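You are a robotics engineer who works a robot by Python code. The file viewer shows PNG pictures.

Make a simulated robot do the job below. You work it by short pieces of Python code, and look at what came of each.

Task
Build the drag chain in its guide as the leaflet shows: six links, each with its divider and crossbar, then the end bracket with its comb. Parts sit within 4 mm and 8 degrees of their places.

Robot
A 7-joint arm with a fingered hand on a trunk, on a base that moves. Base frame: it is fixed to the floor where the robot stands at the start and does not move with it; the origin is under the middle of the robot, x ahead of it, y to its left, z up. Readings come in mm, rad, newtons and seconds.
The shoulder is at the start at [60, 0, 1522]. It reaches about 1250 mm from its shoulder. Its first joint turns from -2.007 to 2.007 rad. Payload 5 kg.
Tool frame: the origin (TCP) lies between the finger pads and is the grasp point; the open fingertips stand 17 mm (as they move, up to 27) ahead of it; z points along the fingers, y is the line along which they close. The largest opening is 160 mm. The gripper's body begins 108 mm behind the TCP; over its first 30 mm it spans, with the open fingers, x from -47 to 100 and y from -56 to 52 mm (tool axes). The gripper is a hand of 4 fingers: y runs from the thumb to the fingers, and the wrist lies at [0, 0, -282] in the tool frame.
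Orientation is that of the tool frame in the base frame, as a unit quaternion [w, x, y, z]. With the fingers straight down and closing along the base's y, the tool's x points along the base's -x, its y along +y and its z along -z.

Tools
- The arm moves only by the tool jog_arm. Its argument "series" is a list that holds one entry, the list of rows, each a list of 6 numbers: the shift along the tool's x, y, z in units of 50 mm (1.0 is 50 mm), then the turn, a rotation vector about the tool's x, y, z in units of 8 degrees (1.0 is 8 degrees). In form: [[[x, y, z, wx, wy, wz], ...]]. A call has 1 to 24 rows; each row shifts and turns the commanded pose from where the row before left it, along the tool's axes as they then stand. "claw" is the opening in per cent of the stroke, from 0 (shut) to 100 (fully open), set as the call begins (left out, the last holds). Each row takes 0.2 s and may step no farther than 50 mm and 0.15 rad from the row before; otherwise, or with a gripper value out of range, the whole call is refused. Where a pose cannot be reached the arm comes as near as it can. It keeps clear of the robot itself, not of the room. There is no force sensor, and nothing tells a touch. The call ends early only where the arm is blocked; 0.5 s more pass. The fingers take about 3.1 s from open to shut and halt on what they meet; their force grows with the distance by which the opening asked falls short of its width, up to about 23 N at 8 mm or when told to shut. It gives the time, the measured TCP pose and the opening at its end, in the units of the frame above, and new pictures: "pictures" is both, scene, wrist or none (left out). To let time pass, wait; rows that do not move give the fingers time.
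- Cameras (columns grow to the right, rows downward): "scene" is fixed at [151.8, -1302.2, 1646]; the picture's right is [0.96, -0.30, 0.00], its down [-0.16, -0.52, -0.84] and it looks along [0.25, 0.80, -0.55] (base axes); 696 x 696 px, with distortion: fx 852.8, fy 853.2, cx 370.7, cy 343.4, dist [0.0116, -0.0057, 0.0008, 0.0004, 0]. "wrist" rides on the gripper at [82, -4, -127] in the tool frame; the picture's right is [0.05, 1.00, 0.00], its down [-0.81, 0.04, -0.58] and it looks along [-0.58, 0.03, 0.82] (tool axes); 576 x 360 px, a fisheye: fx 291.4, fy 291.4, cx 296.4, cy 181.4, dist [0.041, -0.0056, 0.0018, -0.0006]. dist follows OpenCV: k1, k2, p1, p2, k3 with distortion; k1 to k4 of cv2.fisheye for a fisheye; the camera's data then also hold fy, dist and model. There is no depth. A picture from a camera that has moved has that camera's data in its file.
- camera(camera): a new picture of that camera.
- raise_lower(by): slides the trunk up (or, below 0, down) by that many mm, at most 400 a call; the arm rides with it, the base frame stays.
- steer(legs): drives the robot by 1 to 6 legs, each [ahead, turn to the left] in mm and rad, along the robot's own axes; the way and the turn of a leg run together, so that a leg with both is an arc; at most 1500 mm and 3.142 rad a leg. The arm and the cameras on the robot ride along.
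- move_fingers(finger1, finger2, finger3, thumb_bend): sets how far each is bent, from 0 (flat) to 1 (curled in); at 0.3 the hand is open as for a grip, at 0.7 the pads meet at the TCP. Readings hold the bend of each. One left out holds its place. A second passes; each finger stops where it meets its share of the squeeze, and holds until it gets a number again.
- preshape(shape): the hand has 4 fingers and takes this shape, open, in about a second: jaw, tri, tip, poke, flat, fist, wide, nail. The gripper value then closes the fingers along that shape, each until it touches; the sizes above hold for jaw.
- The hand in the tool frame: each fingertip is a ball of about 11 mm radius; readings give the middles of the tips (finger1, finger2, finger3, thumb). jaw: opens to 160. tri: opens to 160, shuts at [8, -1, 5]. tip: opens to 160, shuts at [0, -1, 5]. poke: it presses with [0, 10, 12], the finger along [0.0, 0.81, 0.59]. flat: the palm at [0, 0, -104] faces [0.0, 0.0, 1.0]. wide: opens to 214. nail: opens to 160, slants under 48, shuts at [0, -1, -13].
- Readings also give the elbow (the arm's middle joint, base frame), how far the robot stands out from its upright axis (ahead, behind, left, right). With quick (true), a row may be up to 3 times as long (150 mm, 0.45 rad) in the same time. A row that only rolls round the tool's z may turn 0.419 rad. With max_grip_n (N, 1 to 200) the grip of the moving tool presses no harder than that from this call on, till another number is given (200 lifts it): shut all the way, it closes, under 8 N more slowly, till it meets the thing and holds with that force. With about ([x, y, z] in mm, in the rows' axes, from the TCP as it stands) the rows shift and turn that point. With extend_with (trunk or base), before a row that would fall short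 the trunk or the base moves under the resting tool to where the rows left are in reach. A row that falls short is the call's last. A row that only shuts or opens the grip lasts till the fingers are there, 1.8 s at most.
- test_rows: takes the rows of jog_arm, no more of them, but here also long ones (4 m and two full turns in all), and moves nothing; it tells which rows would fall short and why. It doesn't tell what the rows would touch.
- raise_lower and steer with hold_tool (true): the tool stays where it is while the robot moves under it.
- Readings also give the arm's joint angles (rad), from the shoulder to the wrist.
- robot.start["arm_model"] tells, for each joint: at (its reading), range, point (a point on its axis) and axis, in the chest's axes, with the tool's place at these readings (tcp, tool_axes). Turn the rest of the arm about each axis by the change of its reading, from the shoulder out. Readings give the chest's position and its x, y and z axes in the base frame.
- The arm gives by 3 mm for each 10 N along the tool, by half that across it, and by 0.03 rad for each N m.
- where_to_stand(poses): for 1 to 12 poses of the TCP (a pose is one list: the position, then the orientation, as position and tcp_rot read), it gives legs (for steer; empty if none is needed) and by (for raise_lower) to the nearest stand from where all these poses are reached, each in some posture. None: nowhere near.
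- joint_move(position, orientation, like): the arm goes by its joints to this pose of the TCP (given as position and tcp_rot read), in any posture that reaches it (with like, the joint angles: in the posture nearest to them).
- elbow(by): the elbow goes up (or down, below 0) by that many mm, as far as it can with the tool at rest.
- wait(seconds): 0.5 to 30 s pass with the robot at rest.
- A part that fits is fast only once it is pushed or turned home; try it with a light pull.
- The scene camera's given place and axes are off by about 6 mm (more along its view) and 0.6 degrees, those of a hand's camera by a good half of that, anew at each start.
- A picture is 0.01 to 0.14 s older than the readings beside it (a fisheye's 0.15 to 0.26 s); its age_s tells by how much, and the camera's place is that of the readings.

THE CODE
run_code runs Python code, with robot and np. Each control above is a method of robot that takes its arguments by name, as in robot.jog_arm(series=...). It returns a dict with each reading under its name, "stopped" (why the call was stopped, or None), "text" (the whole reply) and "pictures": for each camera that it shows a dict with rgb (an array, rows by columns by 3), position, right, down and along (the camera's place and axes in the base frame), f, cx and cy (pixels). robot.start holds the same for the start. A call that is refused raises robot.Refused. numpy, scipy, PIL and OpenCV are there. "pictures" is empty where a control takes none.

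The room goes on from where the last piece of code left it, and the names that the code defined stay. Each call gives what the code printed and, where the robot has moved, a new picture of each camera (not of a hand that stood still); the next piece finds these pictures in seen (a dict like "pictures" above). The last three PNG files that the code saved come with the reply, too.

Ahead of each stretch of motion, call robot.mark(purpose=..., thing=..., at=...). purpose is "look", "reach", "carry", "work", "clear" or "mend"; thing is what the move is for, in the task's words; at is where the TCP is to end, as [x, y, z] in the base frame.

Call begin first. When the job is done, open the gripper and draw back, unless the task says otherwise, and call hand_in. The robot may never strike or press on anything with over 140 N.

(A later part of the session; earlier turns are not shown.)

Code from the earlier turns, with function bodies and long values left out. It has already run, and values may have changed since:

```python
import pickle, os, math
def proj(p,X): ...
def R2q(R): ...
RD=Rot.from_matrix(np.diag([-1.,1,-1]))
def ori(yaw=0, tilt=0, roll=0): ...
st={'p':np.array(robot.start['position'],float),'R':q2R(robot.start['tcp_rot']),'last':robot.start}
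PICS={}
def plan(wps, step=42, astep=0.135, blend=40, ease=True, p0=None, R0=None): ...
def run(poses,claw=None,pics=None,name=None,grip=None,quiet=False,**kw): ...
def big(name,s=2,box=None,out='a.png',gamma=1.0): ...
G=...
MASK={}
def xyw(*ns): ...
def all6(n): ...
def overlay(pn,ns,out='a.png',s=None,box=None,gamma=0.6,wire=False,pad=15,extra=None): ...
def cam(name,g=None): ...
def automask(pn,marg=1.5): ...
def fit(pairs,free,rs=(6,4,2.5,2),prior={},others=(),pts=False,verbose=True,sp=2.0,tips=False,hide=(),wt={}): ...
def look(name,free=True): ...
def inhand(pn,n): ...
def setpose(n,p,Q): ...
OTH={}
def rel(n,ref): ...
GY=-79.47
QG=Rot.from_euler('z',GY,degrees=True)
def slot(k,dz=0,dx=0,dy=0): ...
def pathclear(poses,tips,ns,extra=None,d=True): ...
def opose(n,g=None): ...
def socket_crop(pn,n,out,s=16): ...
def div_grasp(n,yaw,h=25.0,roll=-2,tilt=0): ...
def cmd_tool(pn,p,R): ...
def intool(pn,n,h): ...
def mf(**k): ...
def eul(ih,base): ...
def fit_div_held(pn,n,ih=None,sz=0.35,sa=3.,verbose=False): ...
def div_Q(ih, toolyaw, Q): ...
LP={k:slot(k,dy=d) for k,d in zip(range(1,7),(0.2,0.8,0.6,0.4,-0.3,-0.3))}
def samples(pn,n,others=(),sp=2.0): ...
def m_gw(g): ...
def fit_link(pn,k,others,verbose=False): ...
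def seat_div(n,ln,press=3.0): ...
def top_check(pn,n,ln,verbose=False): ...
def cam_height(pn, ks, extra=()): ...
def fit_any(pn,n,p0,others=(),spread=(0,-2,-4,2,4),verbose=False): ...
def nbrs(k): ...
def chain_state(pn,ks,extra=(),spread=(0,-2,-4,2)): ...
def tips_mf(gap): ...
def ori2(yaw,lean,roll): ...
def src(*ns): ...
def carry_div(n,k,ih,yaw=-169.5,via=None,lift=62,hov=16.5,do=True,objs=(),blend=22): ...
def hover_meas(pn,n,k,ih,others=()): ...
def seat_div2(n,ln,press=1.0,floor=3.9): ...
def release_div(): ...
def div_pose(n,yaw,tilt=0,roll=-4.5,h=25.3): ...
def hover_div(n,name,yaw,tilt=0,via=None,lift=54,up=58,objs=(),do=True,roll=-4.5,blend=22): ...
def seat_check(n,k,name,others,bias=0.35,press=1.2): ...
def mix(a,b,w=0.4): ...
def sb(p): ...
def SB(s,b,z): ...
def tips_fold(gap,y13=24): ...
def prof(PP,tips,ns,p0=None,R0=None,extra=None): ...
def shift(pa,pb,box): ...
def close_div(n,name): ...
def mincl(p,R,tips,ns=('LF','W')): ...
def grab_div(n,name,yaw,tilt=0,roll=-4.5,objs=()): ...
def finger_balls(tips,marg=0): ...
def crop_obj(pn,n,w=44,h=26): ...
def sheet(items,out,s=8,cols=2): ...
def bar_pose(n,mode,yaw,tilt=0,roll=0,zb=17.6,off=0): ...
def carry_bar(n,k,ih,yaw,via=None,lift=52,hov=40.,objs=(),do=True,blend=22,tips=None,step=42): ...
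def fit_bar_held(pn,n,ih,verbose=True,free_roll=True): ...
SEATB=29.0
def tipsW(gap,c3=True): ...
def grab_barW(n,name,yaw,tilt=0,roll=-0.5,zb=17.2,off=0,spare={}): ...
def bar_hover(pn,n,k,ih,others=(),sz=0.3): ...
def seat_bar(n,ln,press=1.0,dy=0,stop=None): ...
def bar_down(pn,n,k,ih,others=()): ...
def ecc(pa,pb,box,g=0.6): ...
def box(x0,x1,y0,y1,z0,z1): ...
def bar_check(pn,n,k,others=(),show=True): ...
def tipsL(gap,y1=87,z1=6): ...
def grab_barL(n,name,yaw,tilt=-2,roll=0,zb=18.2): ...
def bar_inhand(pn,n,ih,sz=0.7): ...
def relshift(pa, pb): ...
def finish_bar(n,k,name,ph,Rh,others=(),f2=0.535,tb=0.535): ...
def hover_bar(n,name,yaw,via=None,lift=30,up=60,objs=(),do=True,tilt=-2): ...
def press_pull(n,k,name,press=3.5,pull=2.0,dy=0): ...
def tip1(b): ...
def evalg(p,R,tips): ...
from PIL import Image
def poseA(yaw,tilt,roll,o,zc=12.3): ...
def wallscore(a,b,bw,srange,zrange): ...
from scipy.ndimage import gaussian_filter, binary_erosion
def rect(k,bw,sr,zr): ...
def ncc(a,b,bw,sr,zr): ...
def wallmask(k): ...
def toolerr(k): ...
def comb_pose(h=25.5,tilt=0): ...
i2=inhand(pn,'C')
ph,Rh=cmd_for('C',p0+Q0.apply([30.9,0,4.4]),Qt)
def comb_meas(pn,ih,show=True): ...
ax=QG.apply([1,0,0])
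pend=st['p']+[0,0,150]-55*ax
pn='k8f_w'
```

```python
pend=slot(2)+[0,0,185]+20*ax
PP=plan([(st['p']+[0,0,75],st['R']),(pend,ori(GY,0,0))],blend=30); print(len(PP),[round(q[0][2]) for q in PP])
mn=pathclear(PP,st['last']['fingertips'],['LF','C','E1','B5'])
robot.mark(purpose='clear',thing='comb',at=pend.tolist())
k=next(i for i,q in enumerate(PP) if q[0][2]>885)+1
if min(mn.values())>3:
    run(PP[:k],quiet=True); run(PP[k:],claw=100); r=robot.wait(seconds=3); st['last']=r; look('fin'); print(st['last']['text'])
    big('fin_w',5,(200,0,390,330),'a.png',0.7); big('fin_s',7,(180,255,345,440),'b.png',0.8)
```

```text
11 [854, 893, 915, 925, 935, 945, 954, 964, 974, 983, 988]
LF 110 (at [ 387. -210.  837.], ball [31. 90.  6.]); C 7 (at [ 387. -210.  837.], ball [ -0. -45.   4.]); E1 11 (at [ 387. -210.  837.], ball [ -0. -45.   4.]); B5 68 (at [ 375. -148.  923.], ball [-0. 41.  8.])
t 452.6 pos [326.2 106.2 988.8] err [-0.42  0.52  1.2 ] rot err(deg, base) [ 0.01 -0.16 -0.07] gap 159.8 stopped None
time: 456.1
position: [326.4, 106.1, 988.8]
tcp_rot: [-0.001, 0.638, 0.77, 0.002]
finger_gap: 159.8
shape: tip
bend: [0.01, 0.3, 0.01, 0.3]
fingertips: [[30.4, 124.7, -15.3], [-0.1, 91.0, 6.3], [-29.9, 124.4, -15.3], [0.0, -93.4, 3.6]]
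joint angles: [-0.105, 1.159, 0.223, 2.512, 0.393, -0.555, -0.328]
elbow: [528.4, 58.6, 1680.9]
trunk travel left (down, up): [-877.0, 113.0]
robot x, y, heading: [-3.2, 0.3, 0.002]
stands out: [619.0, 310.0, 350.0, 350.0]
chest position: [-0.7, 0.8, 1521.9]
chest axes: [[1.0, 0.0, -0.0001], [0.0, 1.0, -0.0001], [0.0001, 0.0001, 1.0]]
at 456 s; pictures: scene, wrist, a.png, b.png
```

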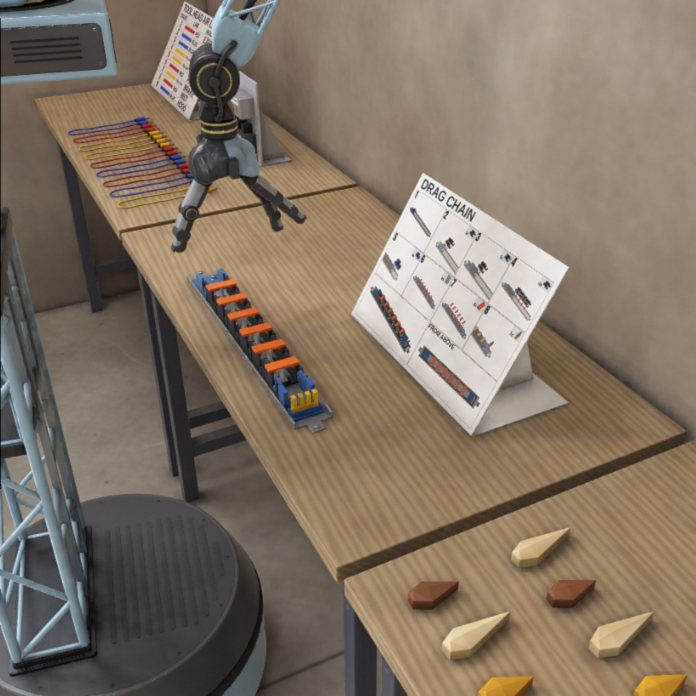

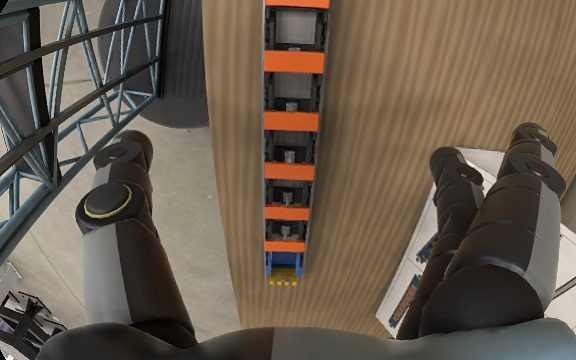

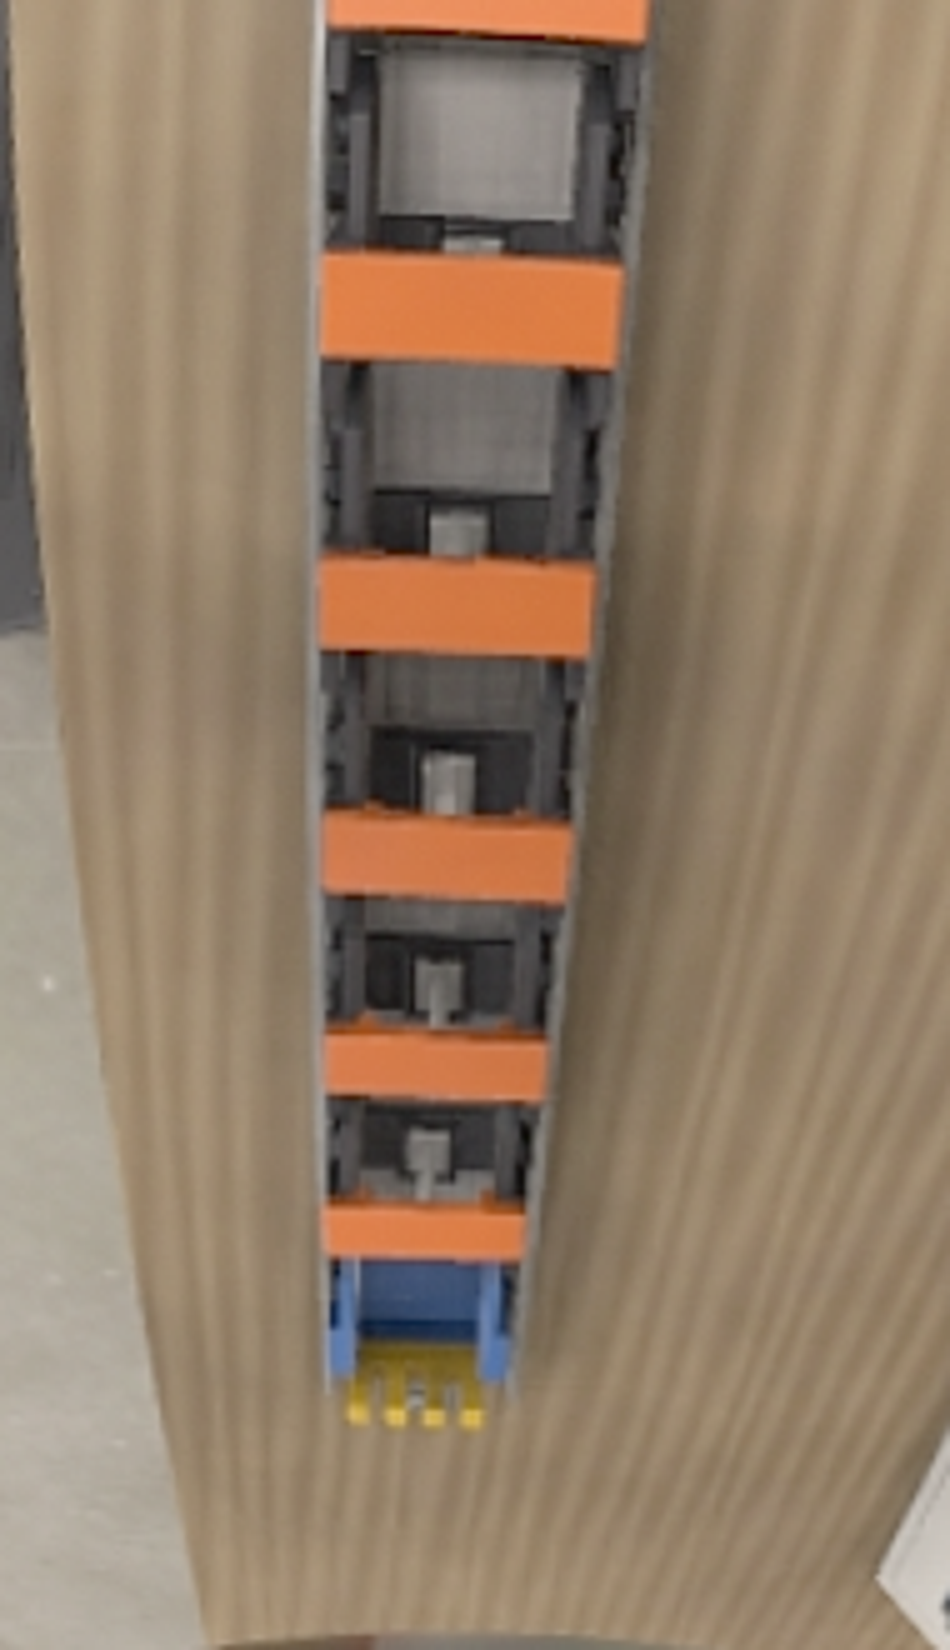

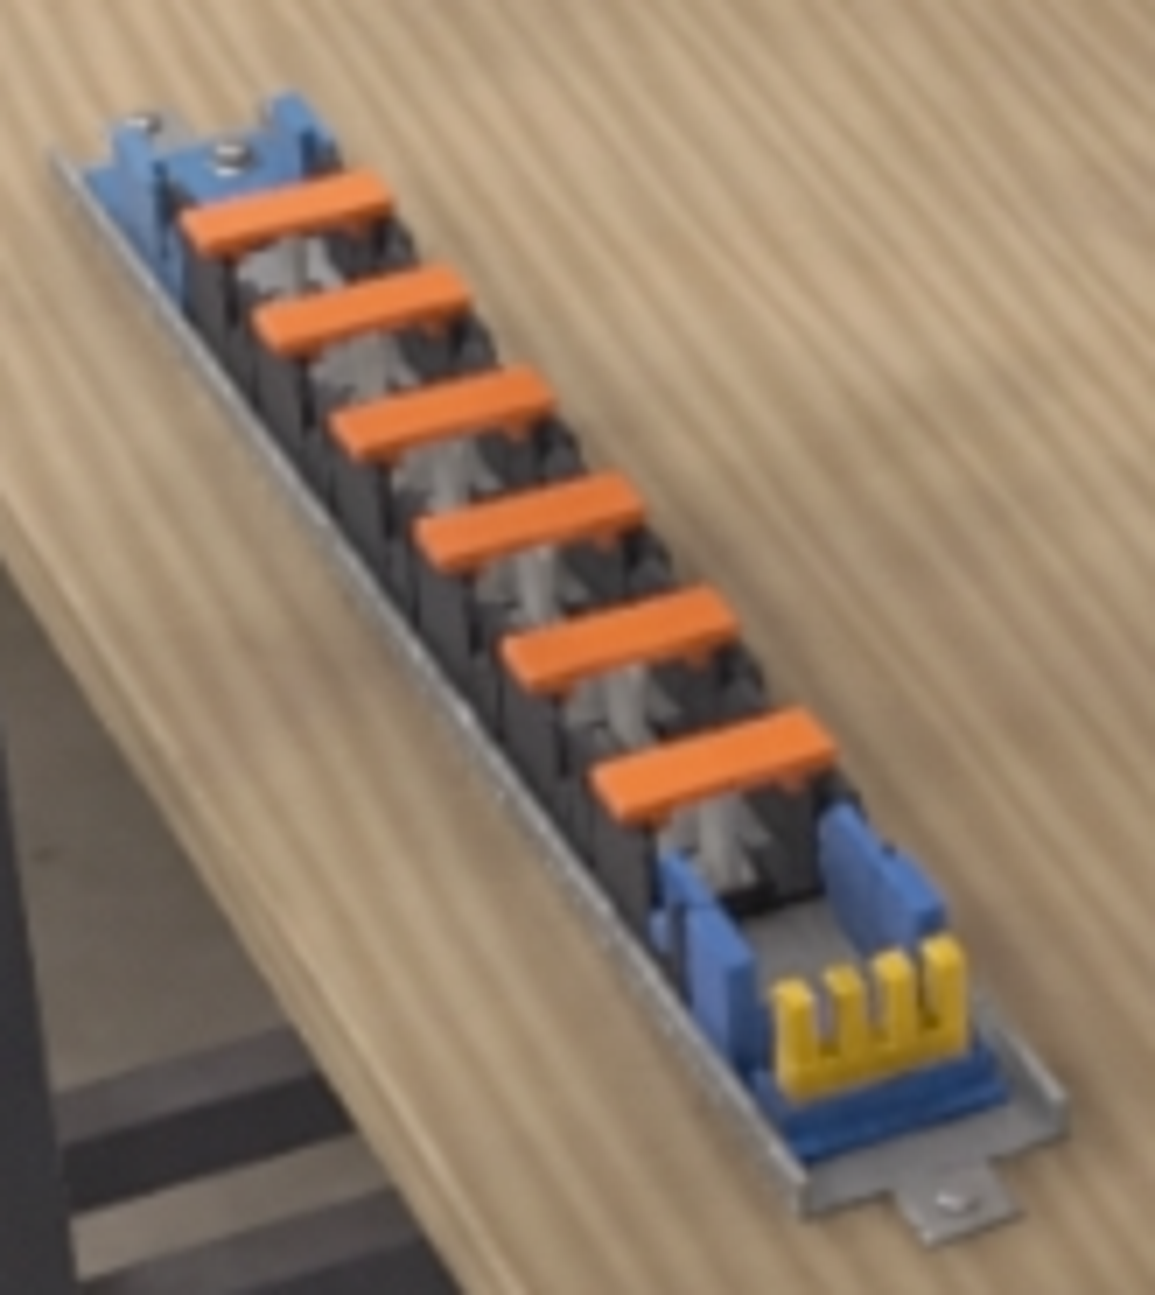

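```python
bars={1:'B1',2:'B6',3:'B2',4:'B3',5:'B4',6:'B5'}
for k,n in bars.items():
    setpose(n,slot(k)+[0,0,SEATB+0.3],QG); setpose('L%d'%k,slot(k),QG)
setpose('E1',slot(7),QG); setpose('C',slot(7)+QG.apply([30.75,0,4.2]),QG)
MASK['fin_s']=np.zeros((696,696),bool)
for k,n in bars.items():
    for pn in('fin_w','fin_s'): OTH[(pn,n)]=()
    out=[]
    for prs,fr in(([('fin_w',n)],xyw(n)),([('fin_s',n)],xyw(n)),([('fin_w',n),('fin_s',n)],xyw(n)+[n+'.z'])):
        setpose(n,slot(k)+[0,0,SEATB+0.3],QG)
        try:
            fit(prs,fr,rs=(4,3,2),sp=1.0,verbose=False); d=QG.inv().apply(opose(n)[0]-slot(k)-[0,0,SEATB]); out.append('%s yaw %.1f'%(d.round(1),(G[n+'.yaw']-GY+90)%180-90))
        except Exception as e: out.append('n/a')
    print(k,n,' | '.join(out))
for n,p0 in(('E1',slot(7)),('C',slot(7)+QG.apply([30.75,0,4.2]))):
    for pn in('fin_w','fin_s'): OTH[(pn,n)]=('GW','L6','B5','C') if n=='E1' else ()
    fit([('fin_w',n),('fin_s',n)],xyw(n)+[n+'.z'],rs=(4,3,2),sp=1.0,verbose=False); print(n,QG.inv().apply(opose(n)[0]-p0).round(1),round((G[n+'.yaw']-GY+90)%180-90,1))
s0=robot.start['pictures']['scene']['rgb']; s1=PICS['fin_s']['rgb']
d=np.abs(gaussian_filter(s0.astype(float),(1,1,0))-gaussian_filter(s1.astype(float),(1,1,0))).max(2)
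Image.fromarray(np.hstack([s0,np.repeat(np.clip(d*4,0,255)[...,None],3,2).astype(np.uint8)])).save('a.png')
big('fin_s',6,(345,165,575,440),'b.png',1.0)
```

```text
1 B1 [-0.3 -1.   0.3] yaw -0.1 | [-5.1  0.7  0.3] yaw 0.2 | [-0.3 -1.   3. ] yaw -0.1
2 B6 [-0.3 -1.2  0.3] yaw 0.4 | [-5.3  0.7  0.3] yaw 0.7 | [-0.8 -1.1  2.8] yaw 0.4
3 B2 [-0.3 -1.1  0.3] yaw 0.7 | [-5.4  0.8  0.3] yaw -0.7 | [-1.4 -1.1  2.7] yaw 0.6
4 B3 [-0.3 -0.7  0.3] yaw -1.1 | [-5.4  1.5  0.3] yaw -1.4 | [-1.9 -0.7  2.6] yaw -1.2
5 B4 [ 0.6 -1.   0.3] yaw -0.8 | [-4.8  1.1  0.3] yaw -0.1 | [-1.4 -0.8  2.6] yaw -0.7
6 B5 [ 1.9 -2.2  0.3] yaw 1.8 | [-4.2  0.1  0.3] yaw 1.1 | [-0.8 -2.   2.8] yaw 1.6
E1 [-0.7 -1.4  1.1] -0.5
C [-0.3 -2.7  6.8] -2.0
at 456 s; pictures: a.png, b.png
```

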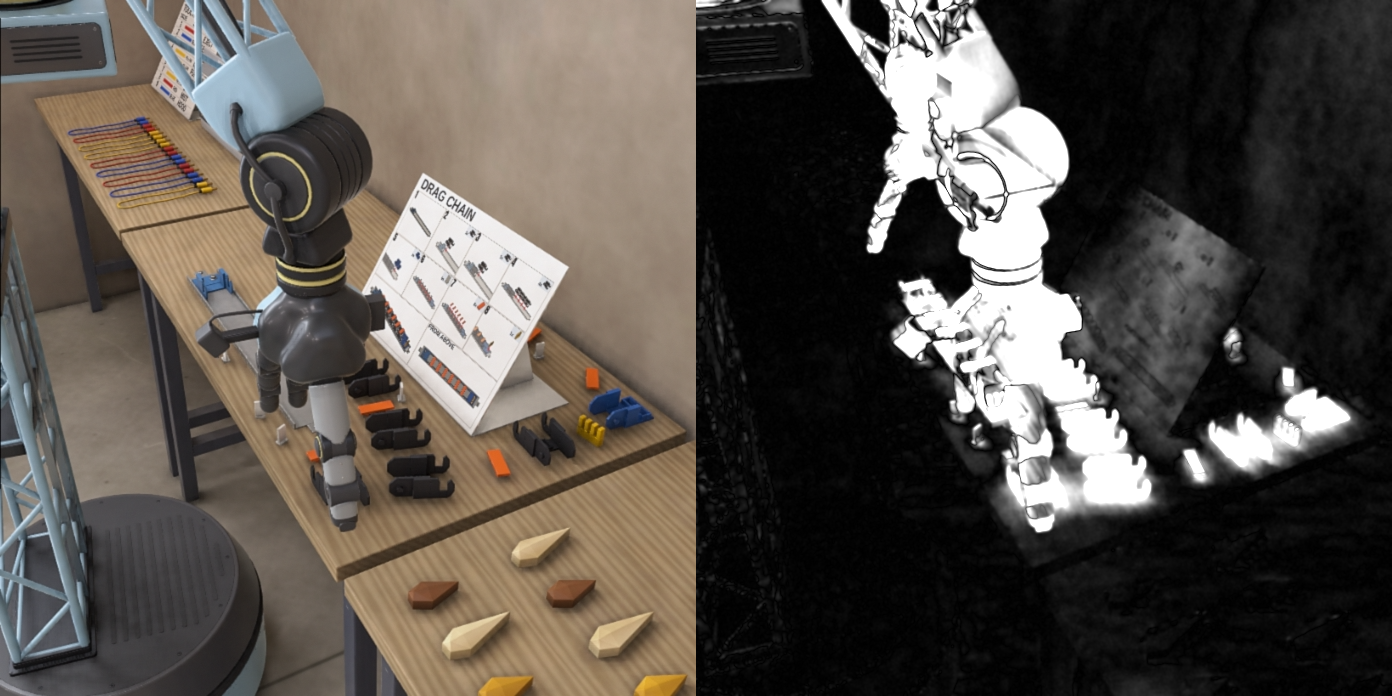

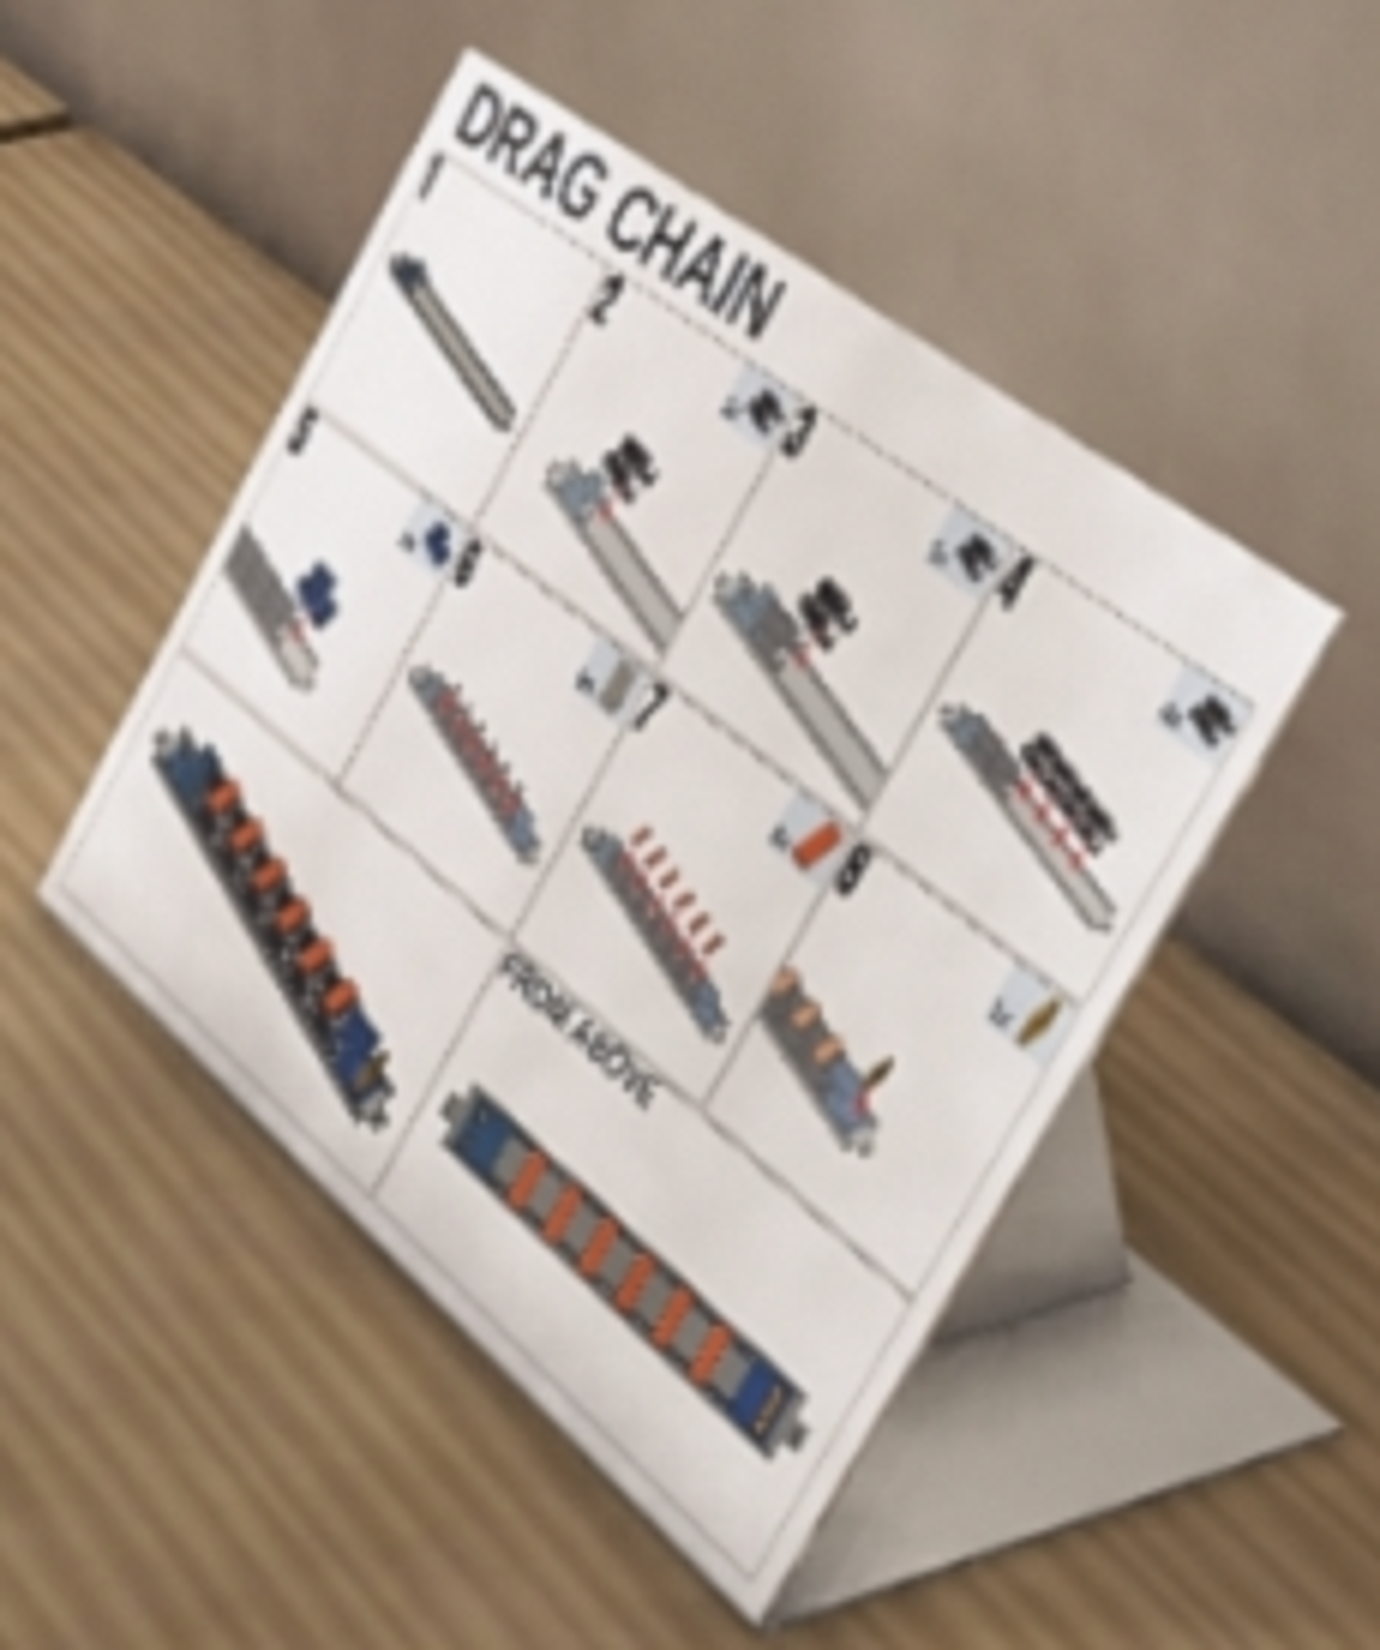

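```python
for pn in('fin_s','fin_w','k8f_w'):
    setpose('E1',slot(7)+QG.apply([0,-1.5,0]),QG); setpose('C',slot(7)+QG.apply([30.75,-1.5,4.2]),QG)
    if pn=='fin_s':
        for n in('E1','C'): setpose(n,opose(n)[0]+QG.apply([-4,1.5,0]),QG)
    OTH[(pn,'E1')]=('GW','L6','B5','C'); OTH[(pn,'C')]=('E1',)
    fit([(pn,'E1')],xyw('E1'),rs=(3,2,2),sp=0.8,verbose=False); fit([(pn,'C')],xyw('C'),rs=(3,2,2),sp=0.6,verbose=False)
    print(pn,'E1',QG.inv().apply(opose('E1')[0]-slot(7)).round(1),'comb rel (z fixed 4.2)',*rel('C','E1'))
    if pn=='fin_s': overlay(pn,['E1','C'],'a.png',s=16,box=(270,365,340,435))
    if pn=='k8f_w':
        fit([(pn,'C')],xyw('C')+['C.z'],rs=(3,2,2),sp=0.6); print('z free',*rel('C','E1'))
# comb top height from the scene view, its along position fixed by the socket
setpose('E1',slot(7)+QG.apply([-4,0,0]),QG); fit([('fin_s','E1')],xyw('E1'),rs=(3,2,2),sp=0.8,verbose=False); p0,Q0=opose('E1')
setpose('C',p0+Q0.apply([30.75,0,4.2]),Q0); fit([('fin_s','C')],['C.z'],rs=(4,3,2),sp=0.6); print('scene, along fixed:',*rel('C','E1'))
```

```text
fin_s E1 [-2.1 -0.8  0. ] comb rel (z fixed 4.2) [30.73 -0.19  4.2 ] [0.9 0.  0. ]
fin_w E1 [ 0.8 -0.6  0. ] comb rel (z fixed 4.2) [31.69 -2.47  4.2 ] [0.08 0.   0.  ]
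k8f_w E1 [-0.3 -1.7  0. ] comb rel (z fixed 4.2) [31.18 -0.17  4.2 ] [-0.63  0.    0.  ]
n 296 med 0.19 C.x=383.10(0.04) C.y=-208.73(0.15) C.yaw=-80.02(0.16) C.z=8.69(0.22)
z free [29.69 -0.23  6.41] [-0.55  0.    0.  ]
n 44 med 0.15 C.z=6.45(0.33)
scene, along fixed: [30.75 -0.37  4.17] [-0.69  0.    0.  ]
at 456 s; pictures: a.png
```

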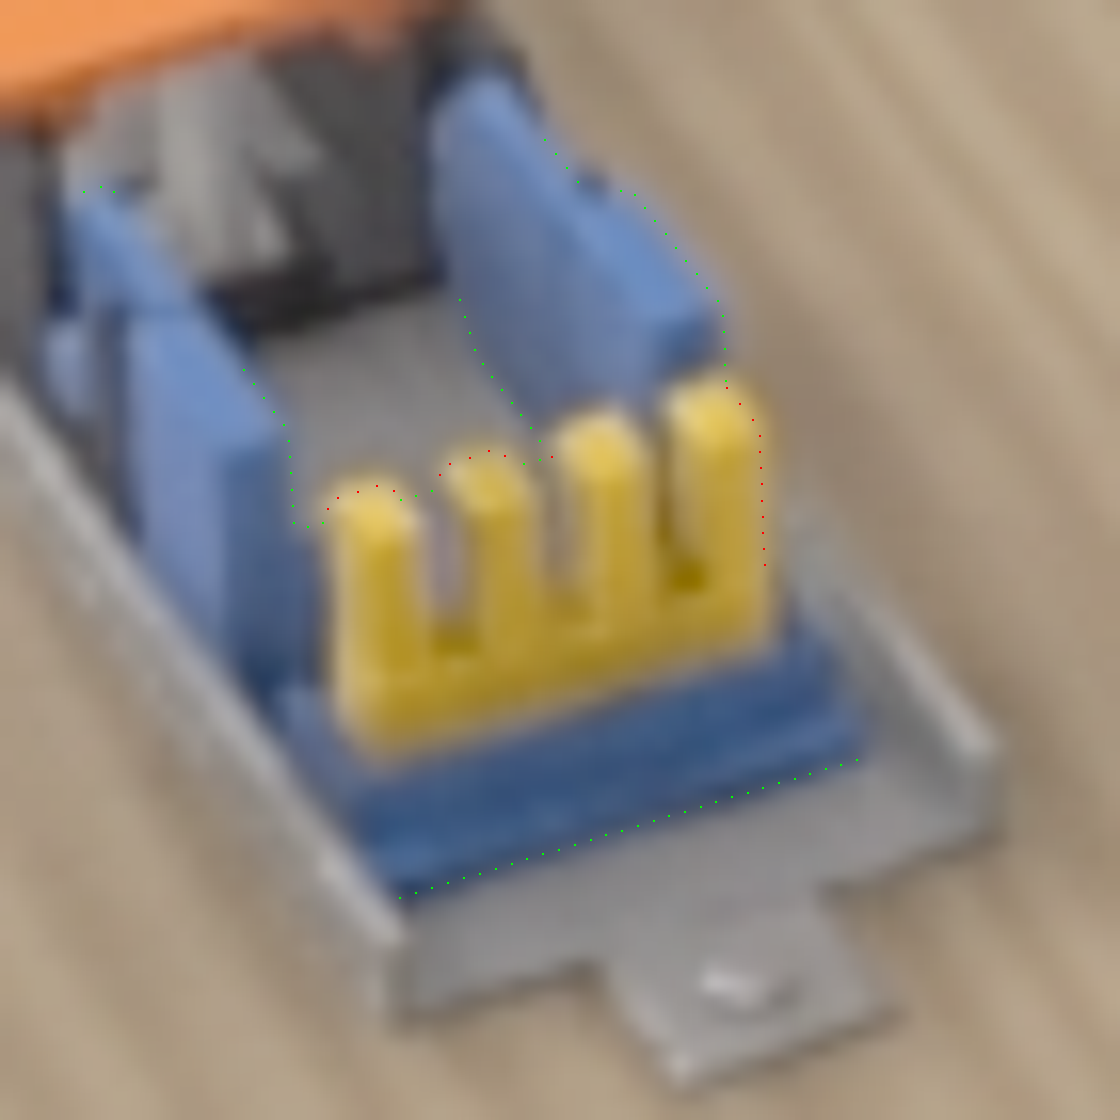

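```python
its=[]
for pn,k in(('t6_w',1),('t4_w',1),('c2f_w',2),('b2_w',6)):
    if pn=='b2_w': continue
    uv=proj(cam(pn),slot(k)+QG.apply([0,-28,35]))[0]; print(pn,uv); its.append((pn,(int(uv[0]-35),int(uv[1]-35),int(uv[0]+35),int(uv[1]+25))))
its.append(('fin_s',(240,330,310,390)))
ims=[big(pn,10,bx,'t.png',0.5) for pn,bx in its]; os.remove('t.png'); im=Image.new('RGB',(1400,1200))
from PIL import ImageDraw
for j,(i,(pn,bx)) in enumerate(zip(ims,its)):
    if pn!='fin_s':
        k=2 if pn=='c2f_w' else 1; D=ImageDraw.Draw(i)
        for z,col in((35,(0,255,0)),(39,(0,255,255))):
            for a in np.linspace(-12,12,13):
                u=(proj(cam(pn),LP[k]+QG.apply([a,-28,z]))[0]+0.5-bx[:2])*10; D.ellipse([u[0]-1.5,u[1]-1.5,u[0]+1.5,u[1]+1.5],fill=col)
    im.paste(i,(700*(j%2),600*(j//2)))
im.save('a.png')
```

```text
t6_w [557.94 129.91]
t4_w [541.48 121.11]
c2f_w [295.94 105.41]
at 456 s; pictures: a.png
```

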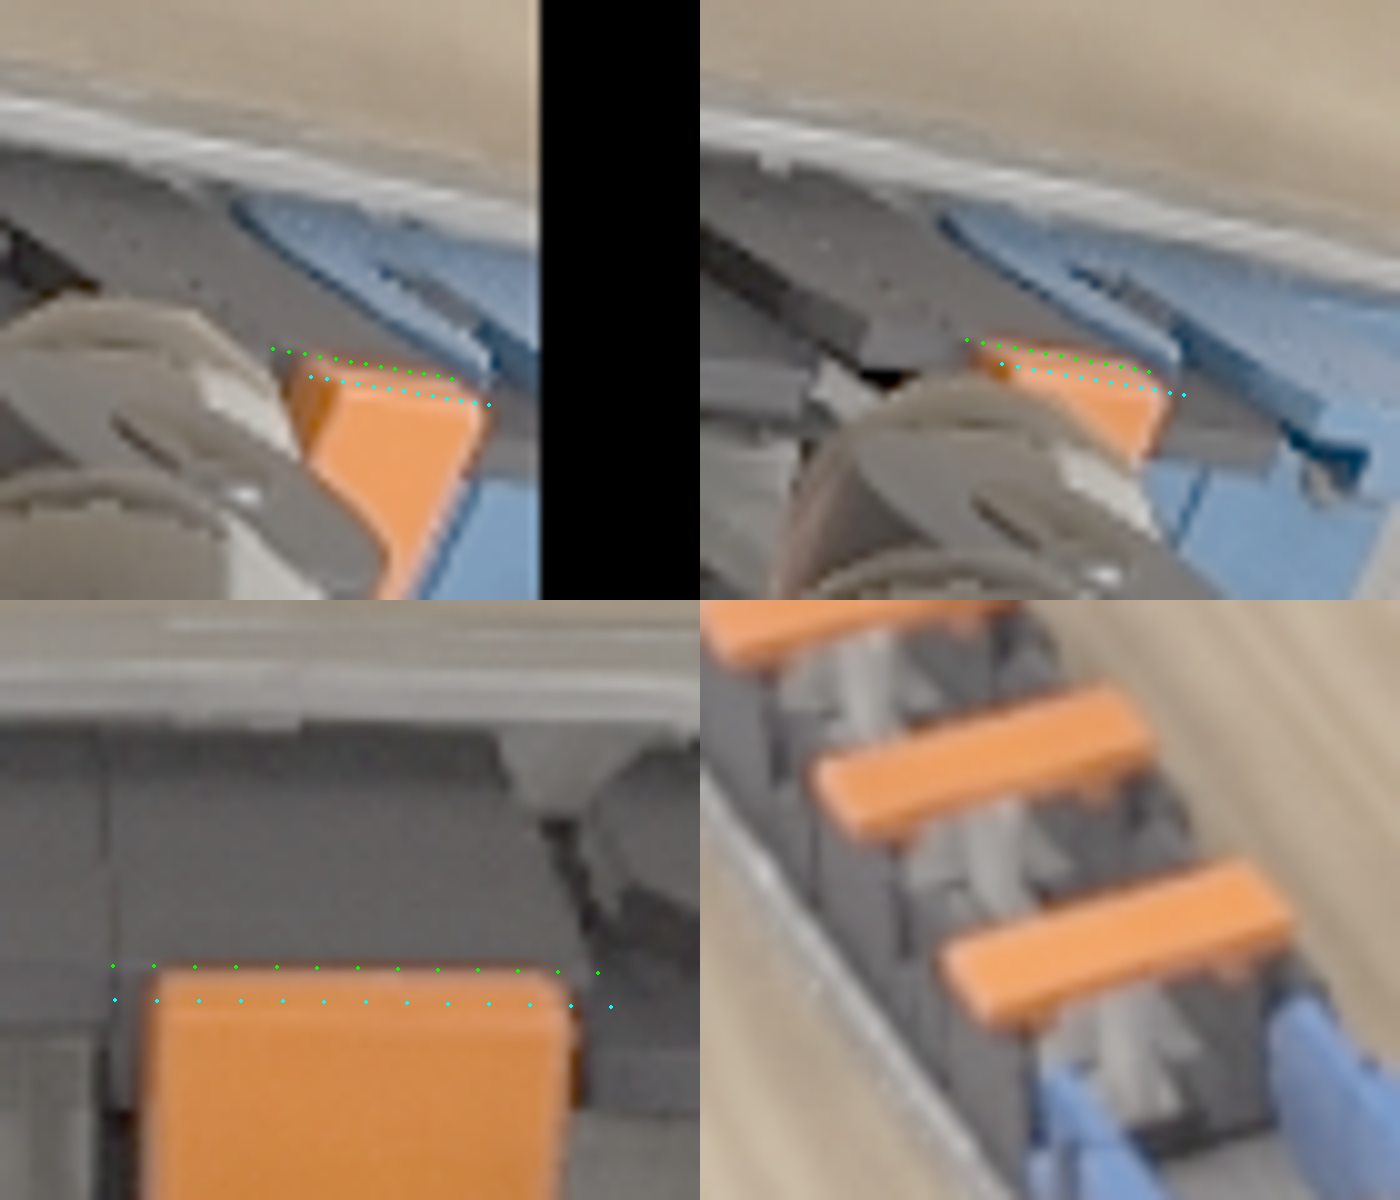

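Request:
hand_in()

```text
Handed in.
```

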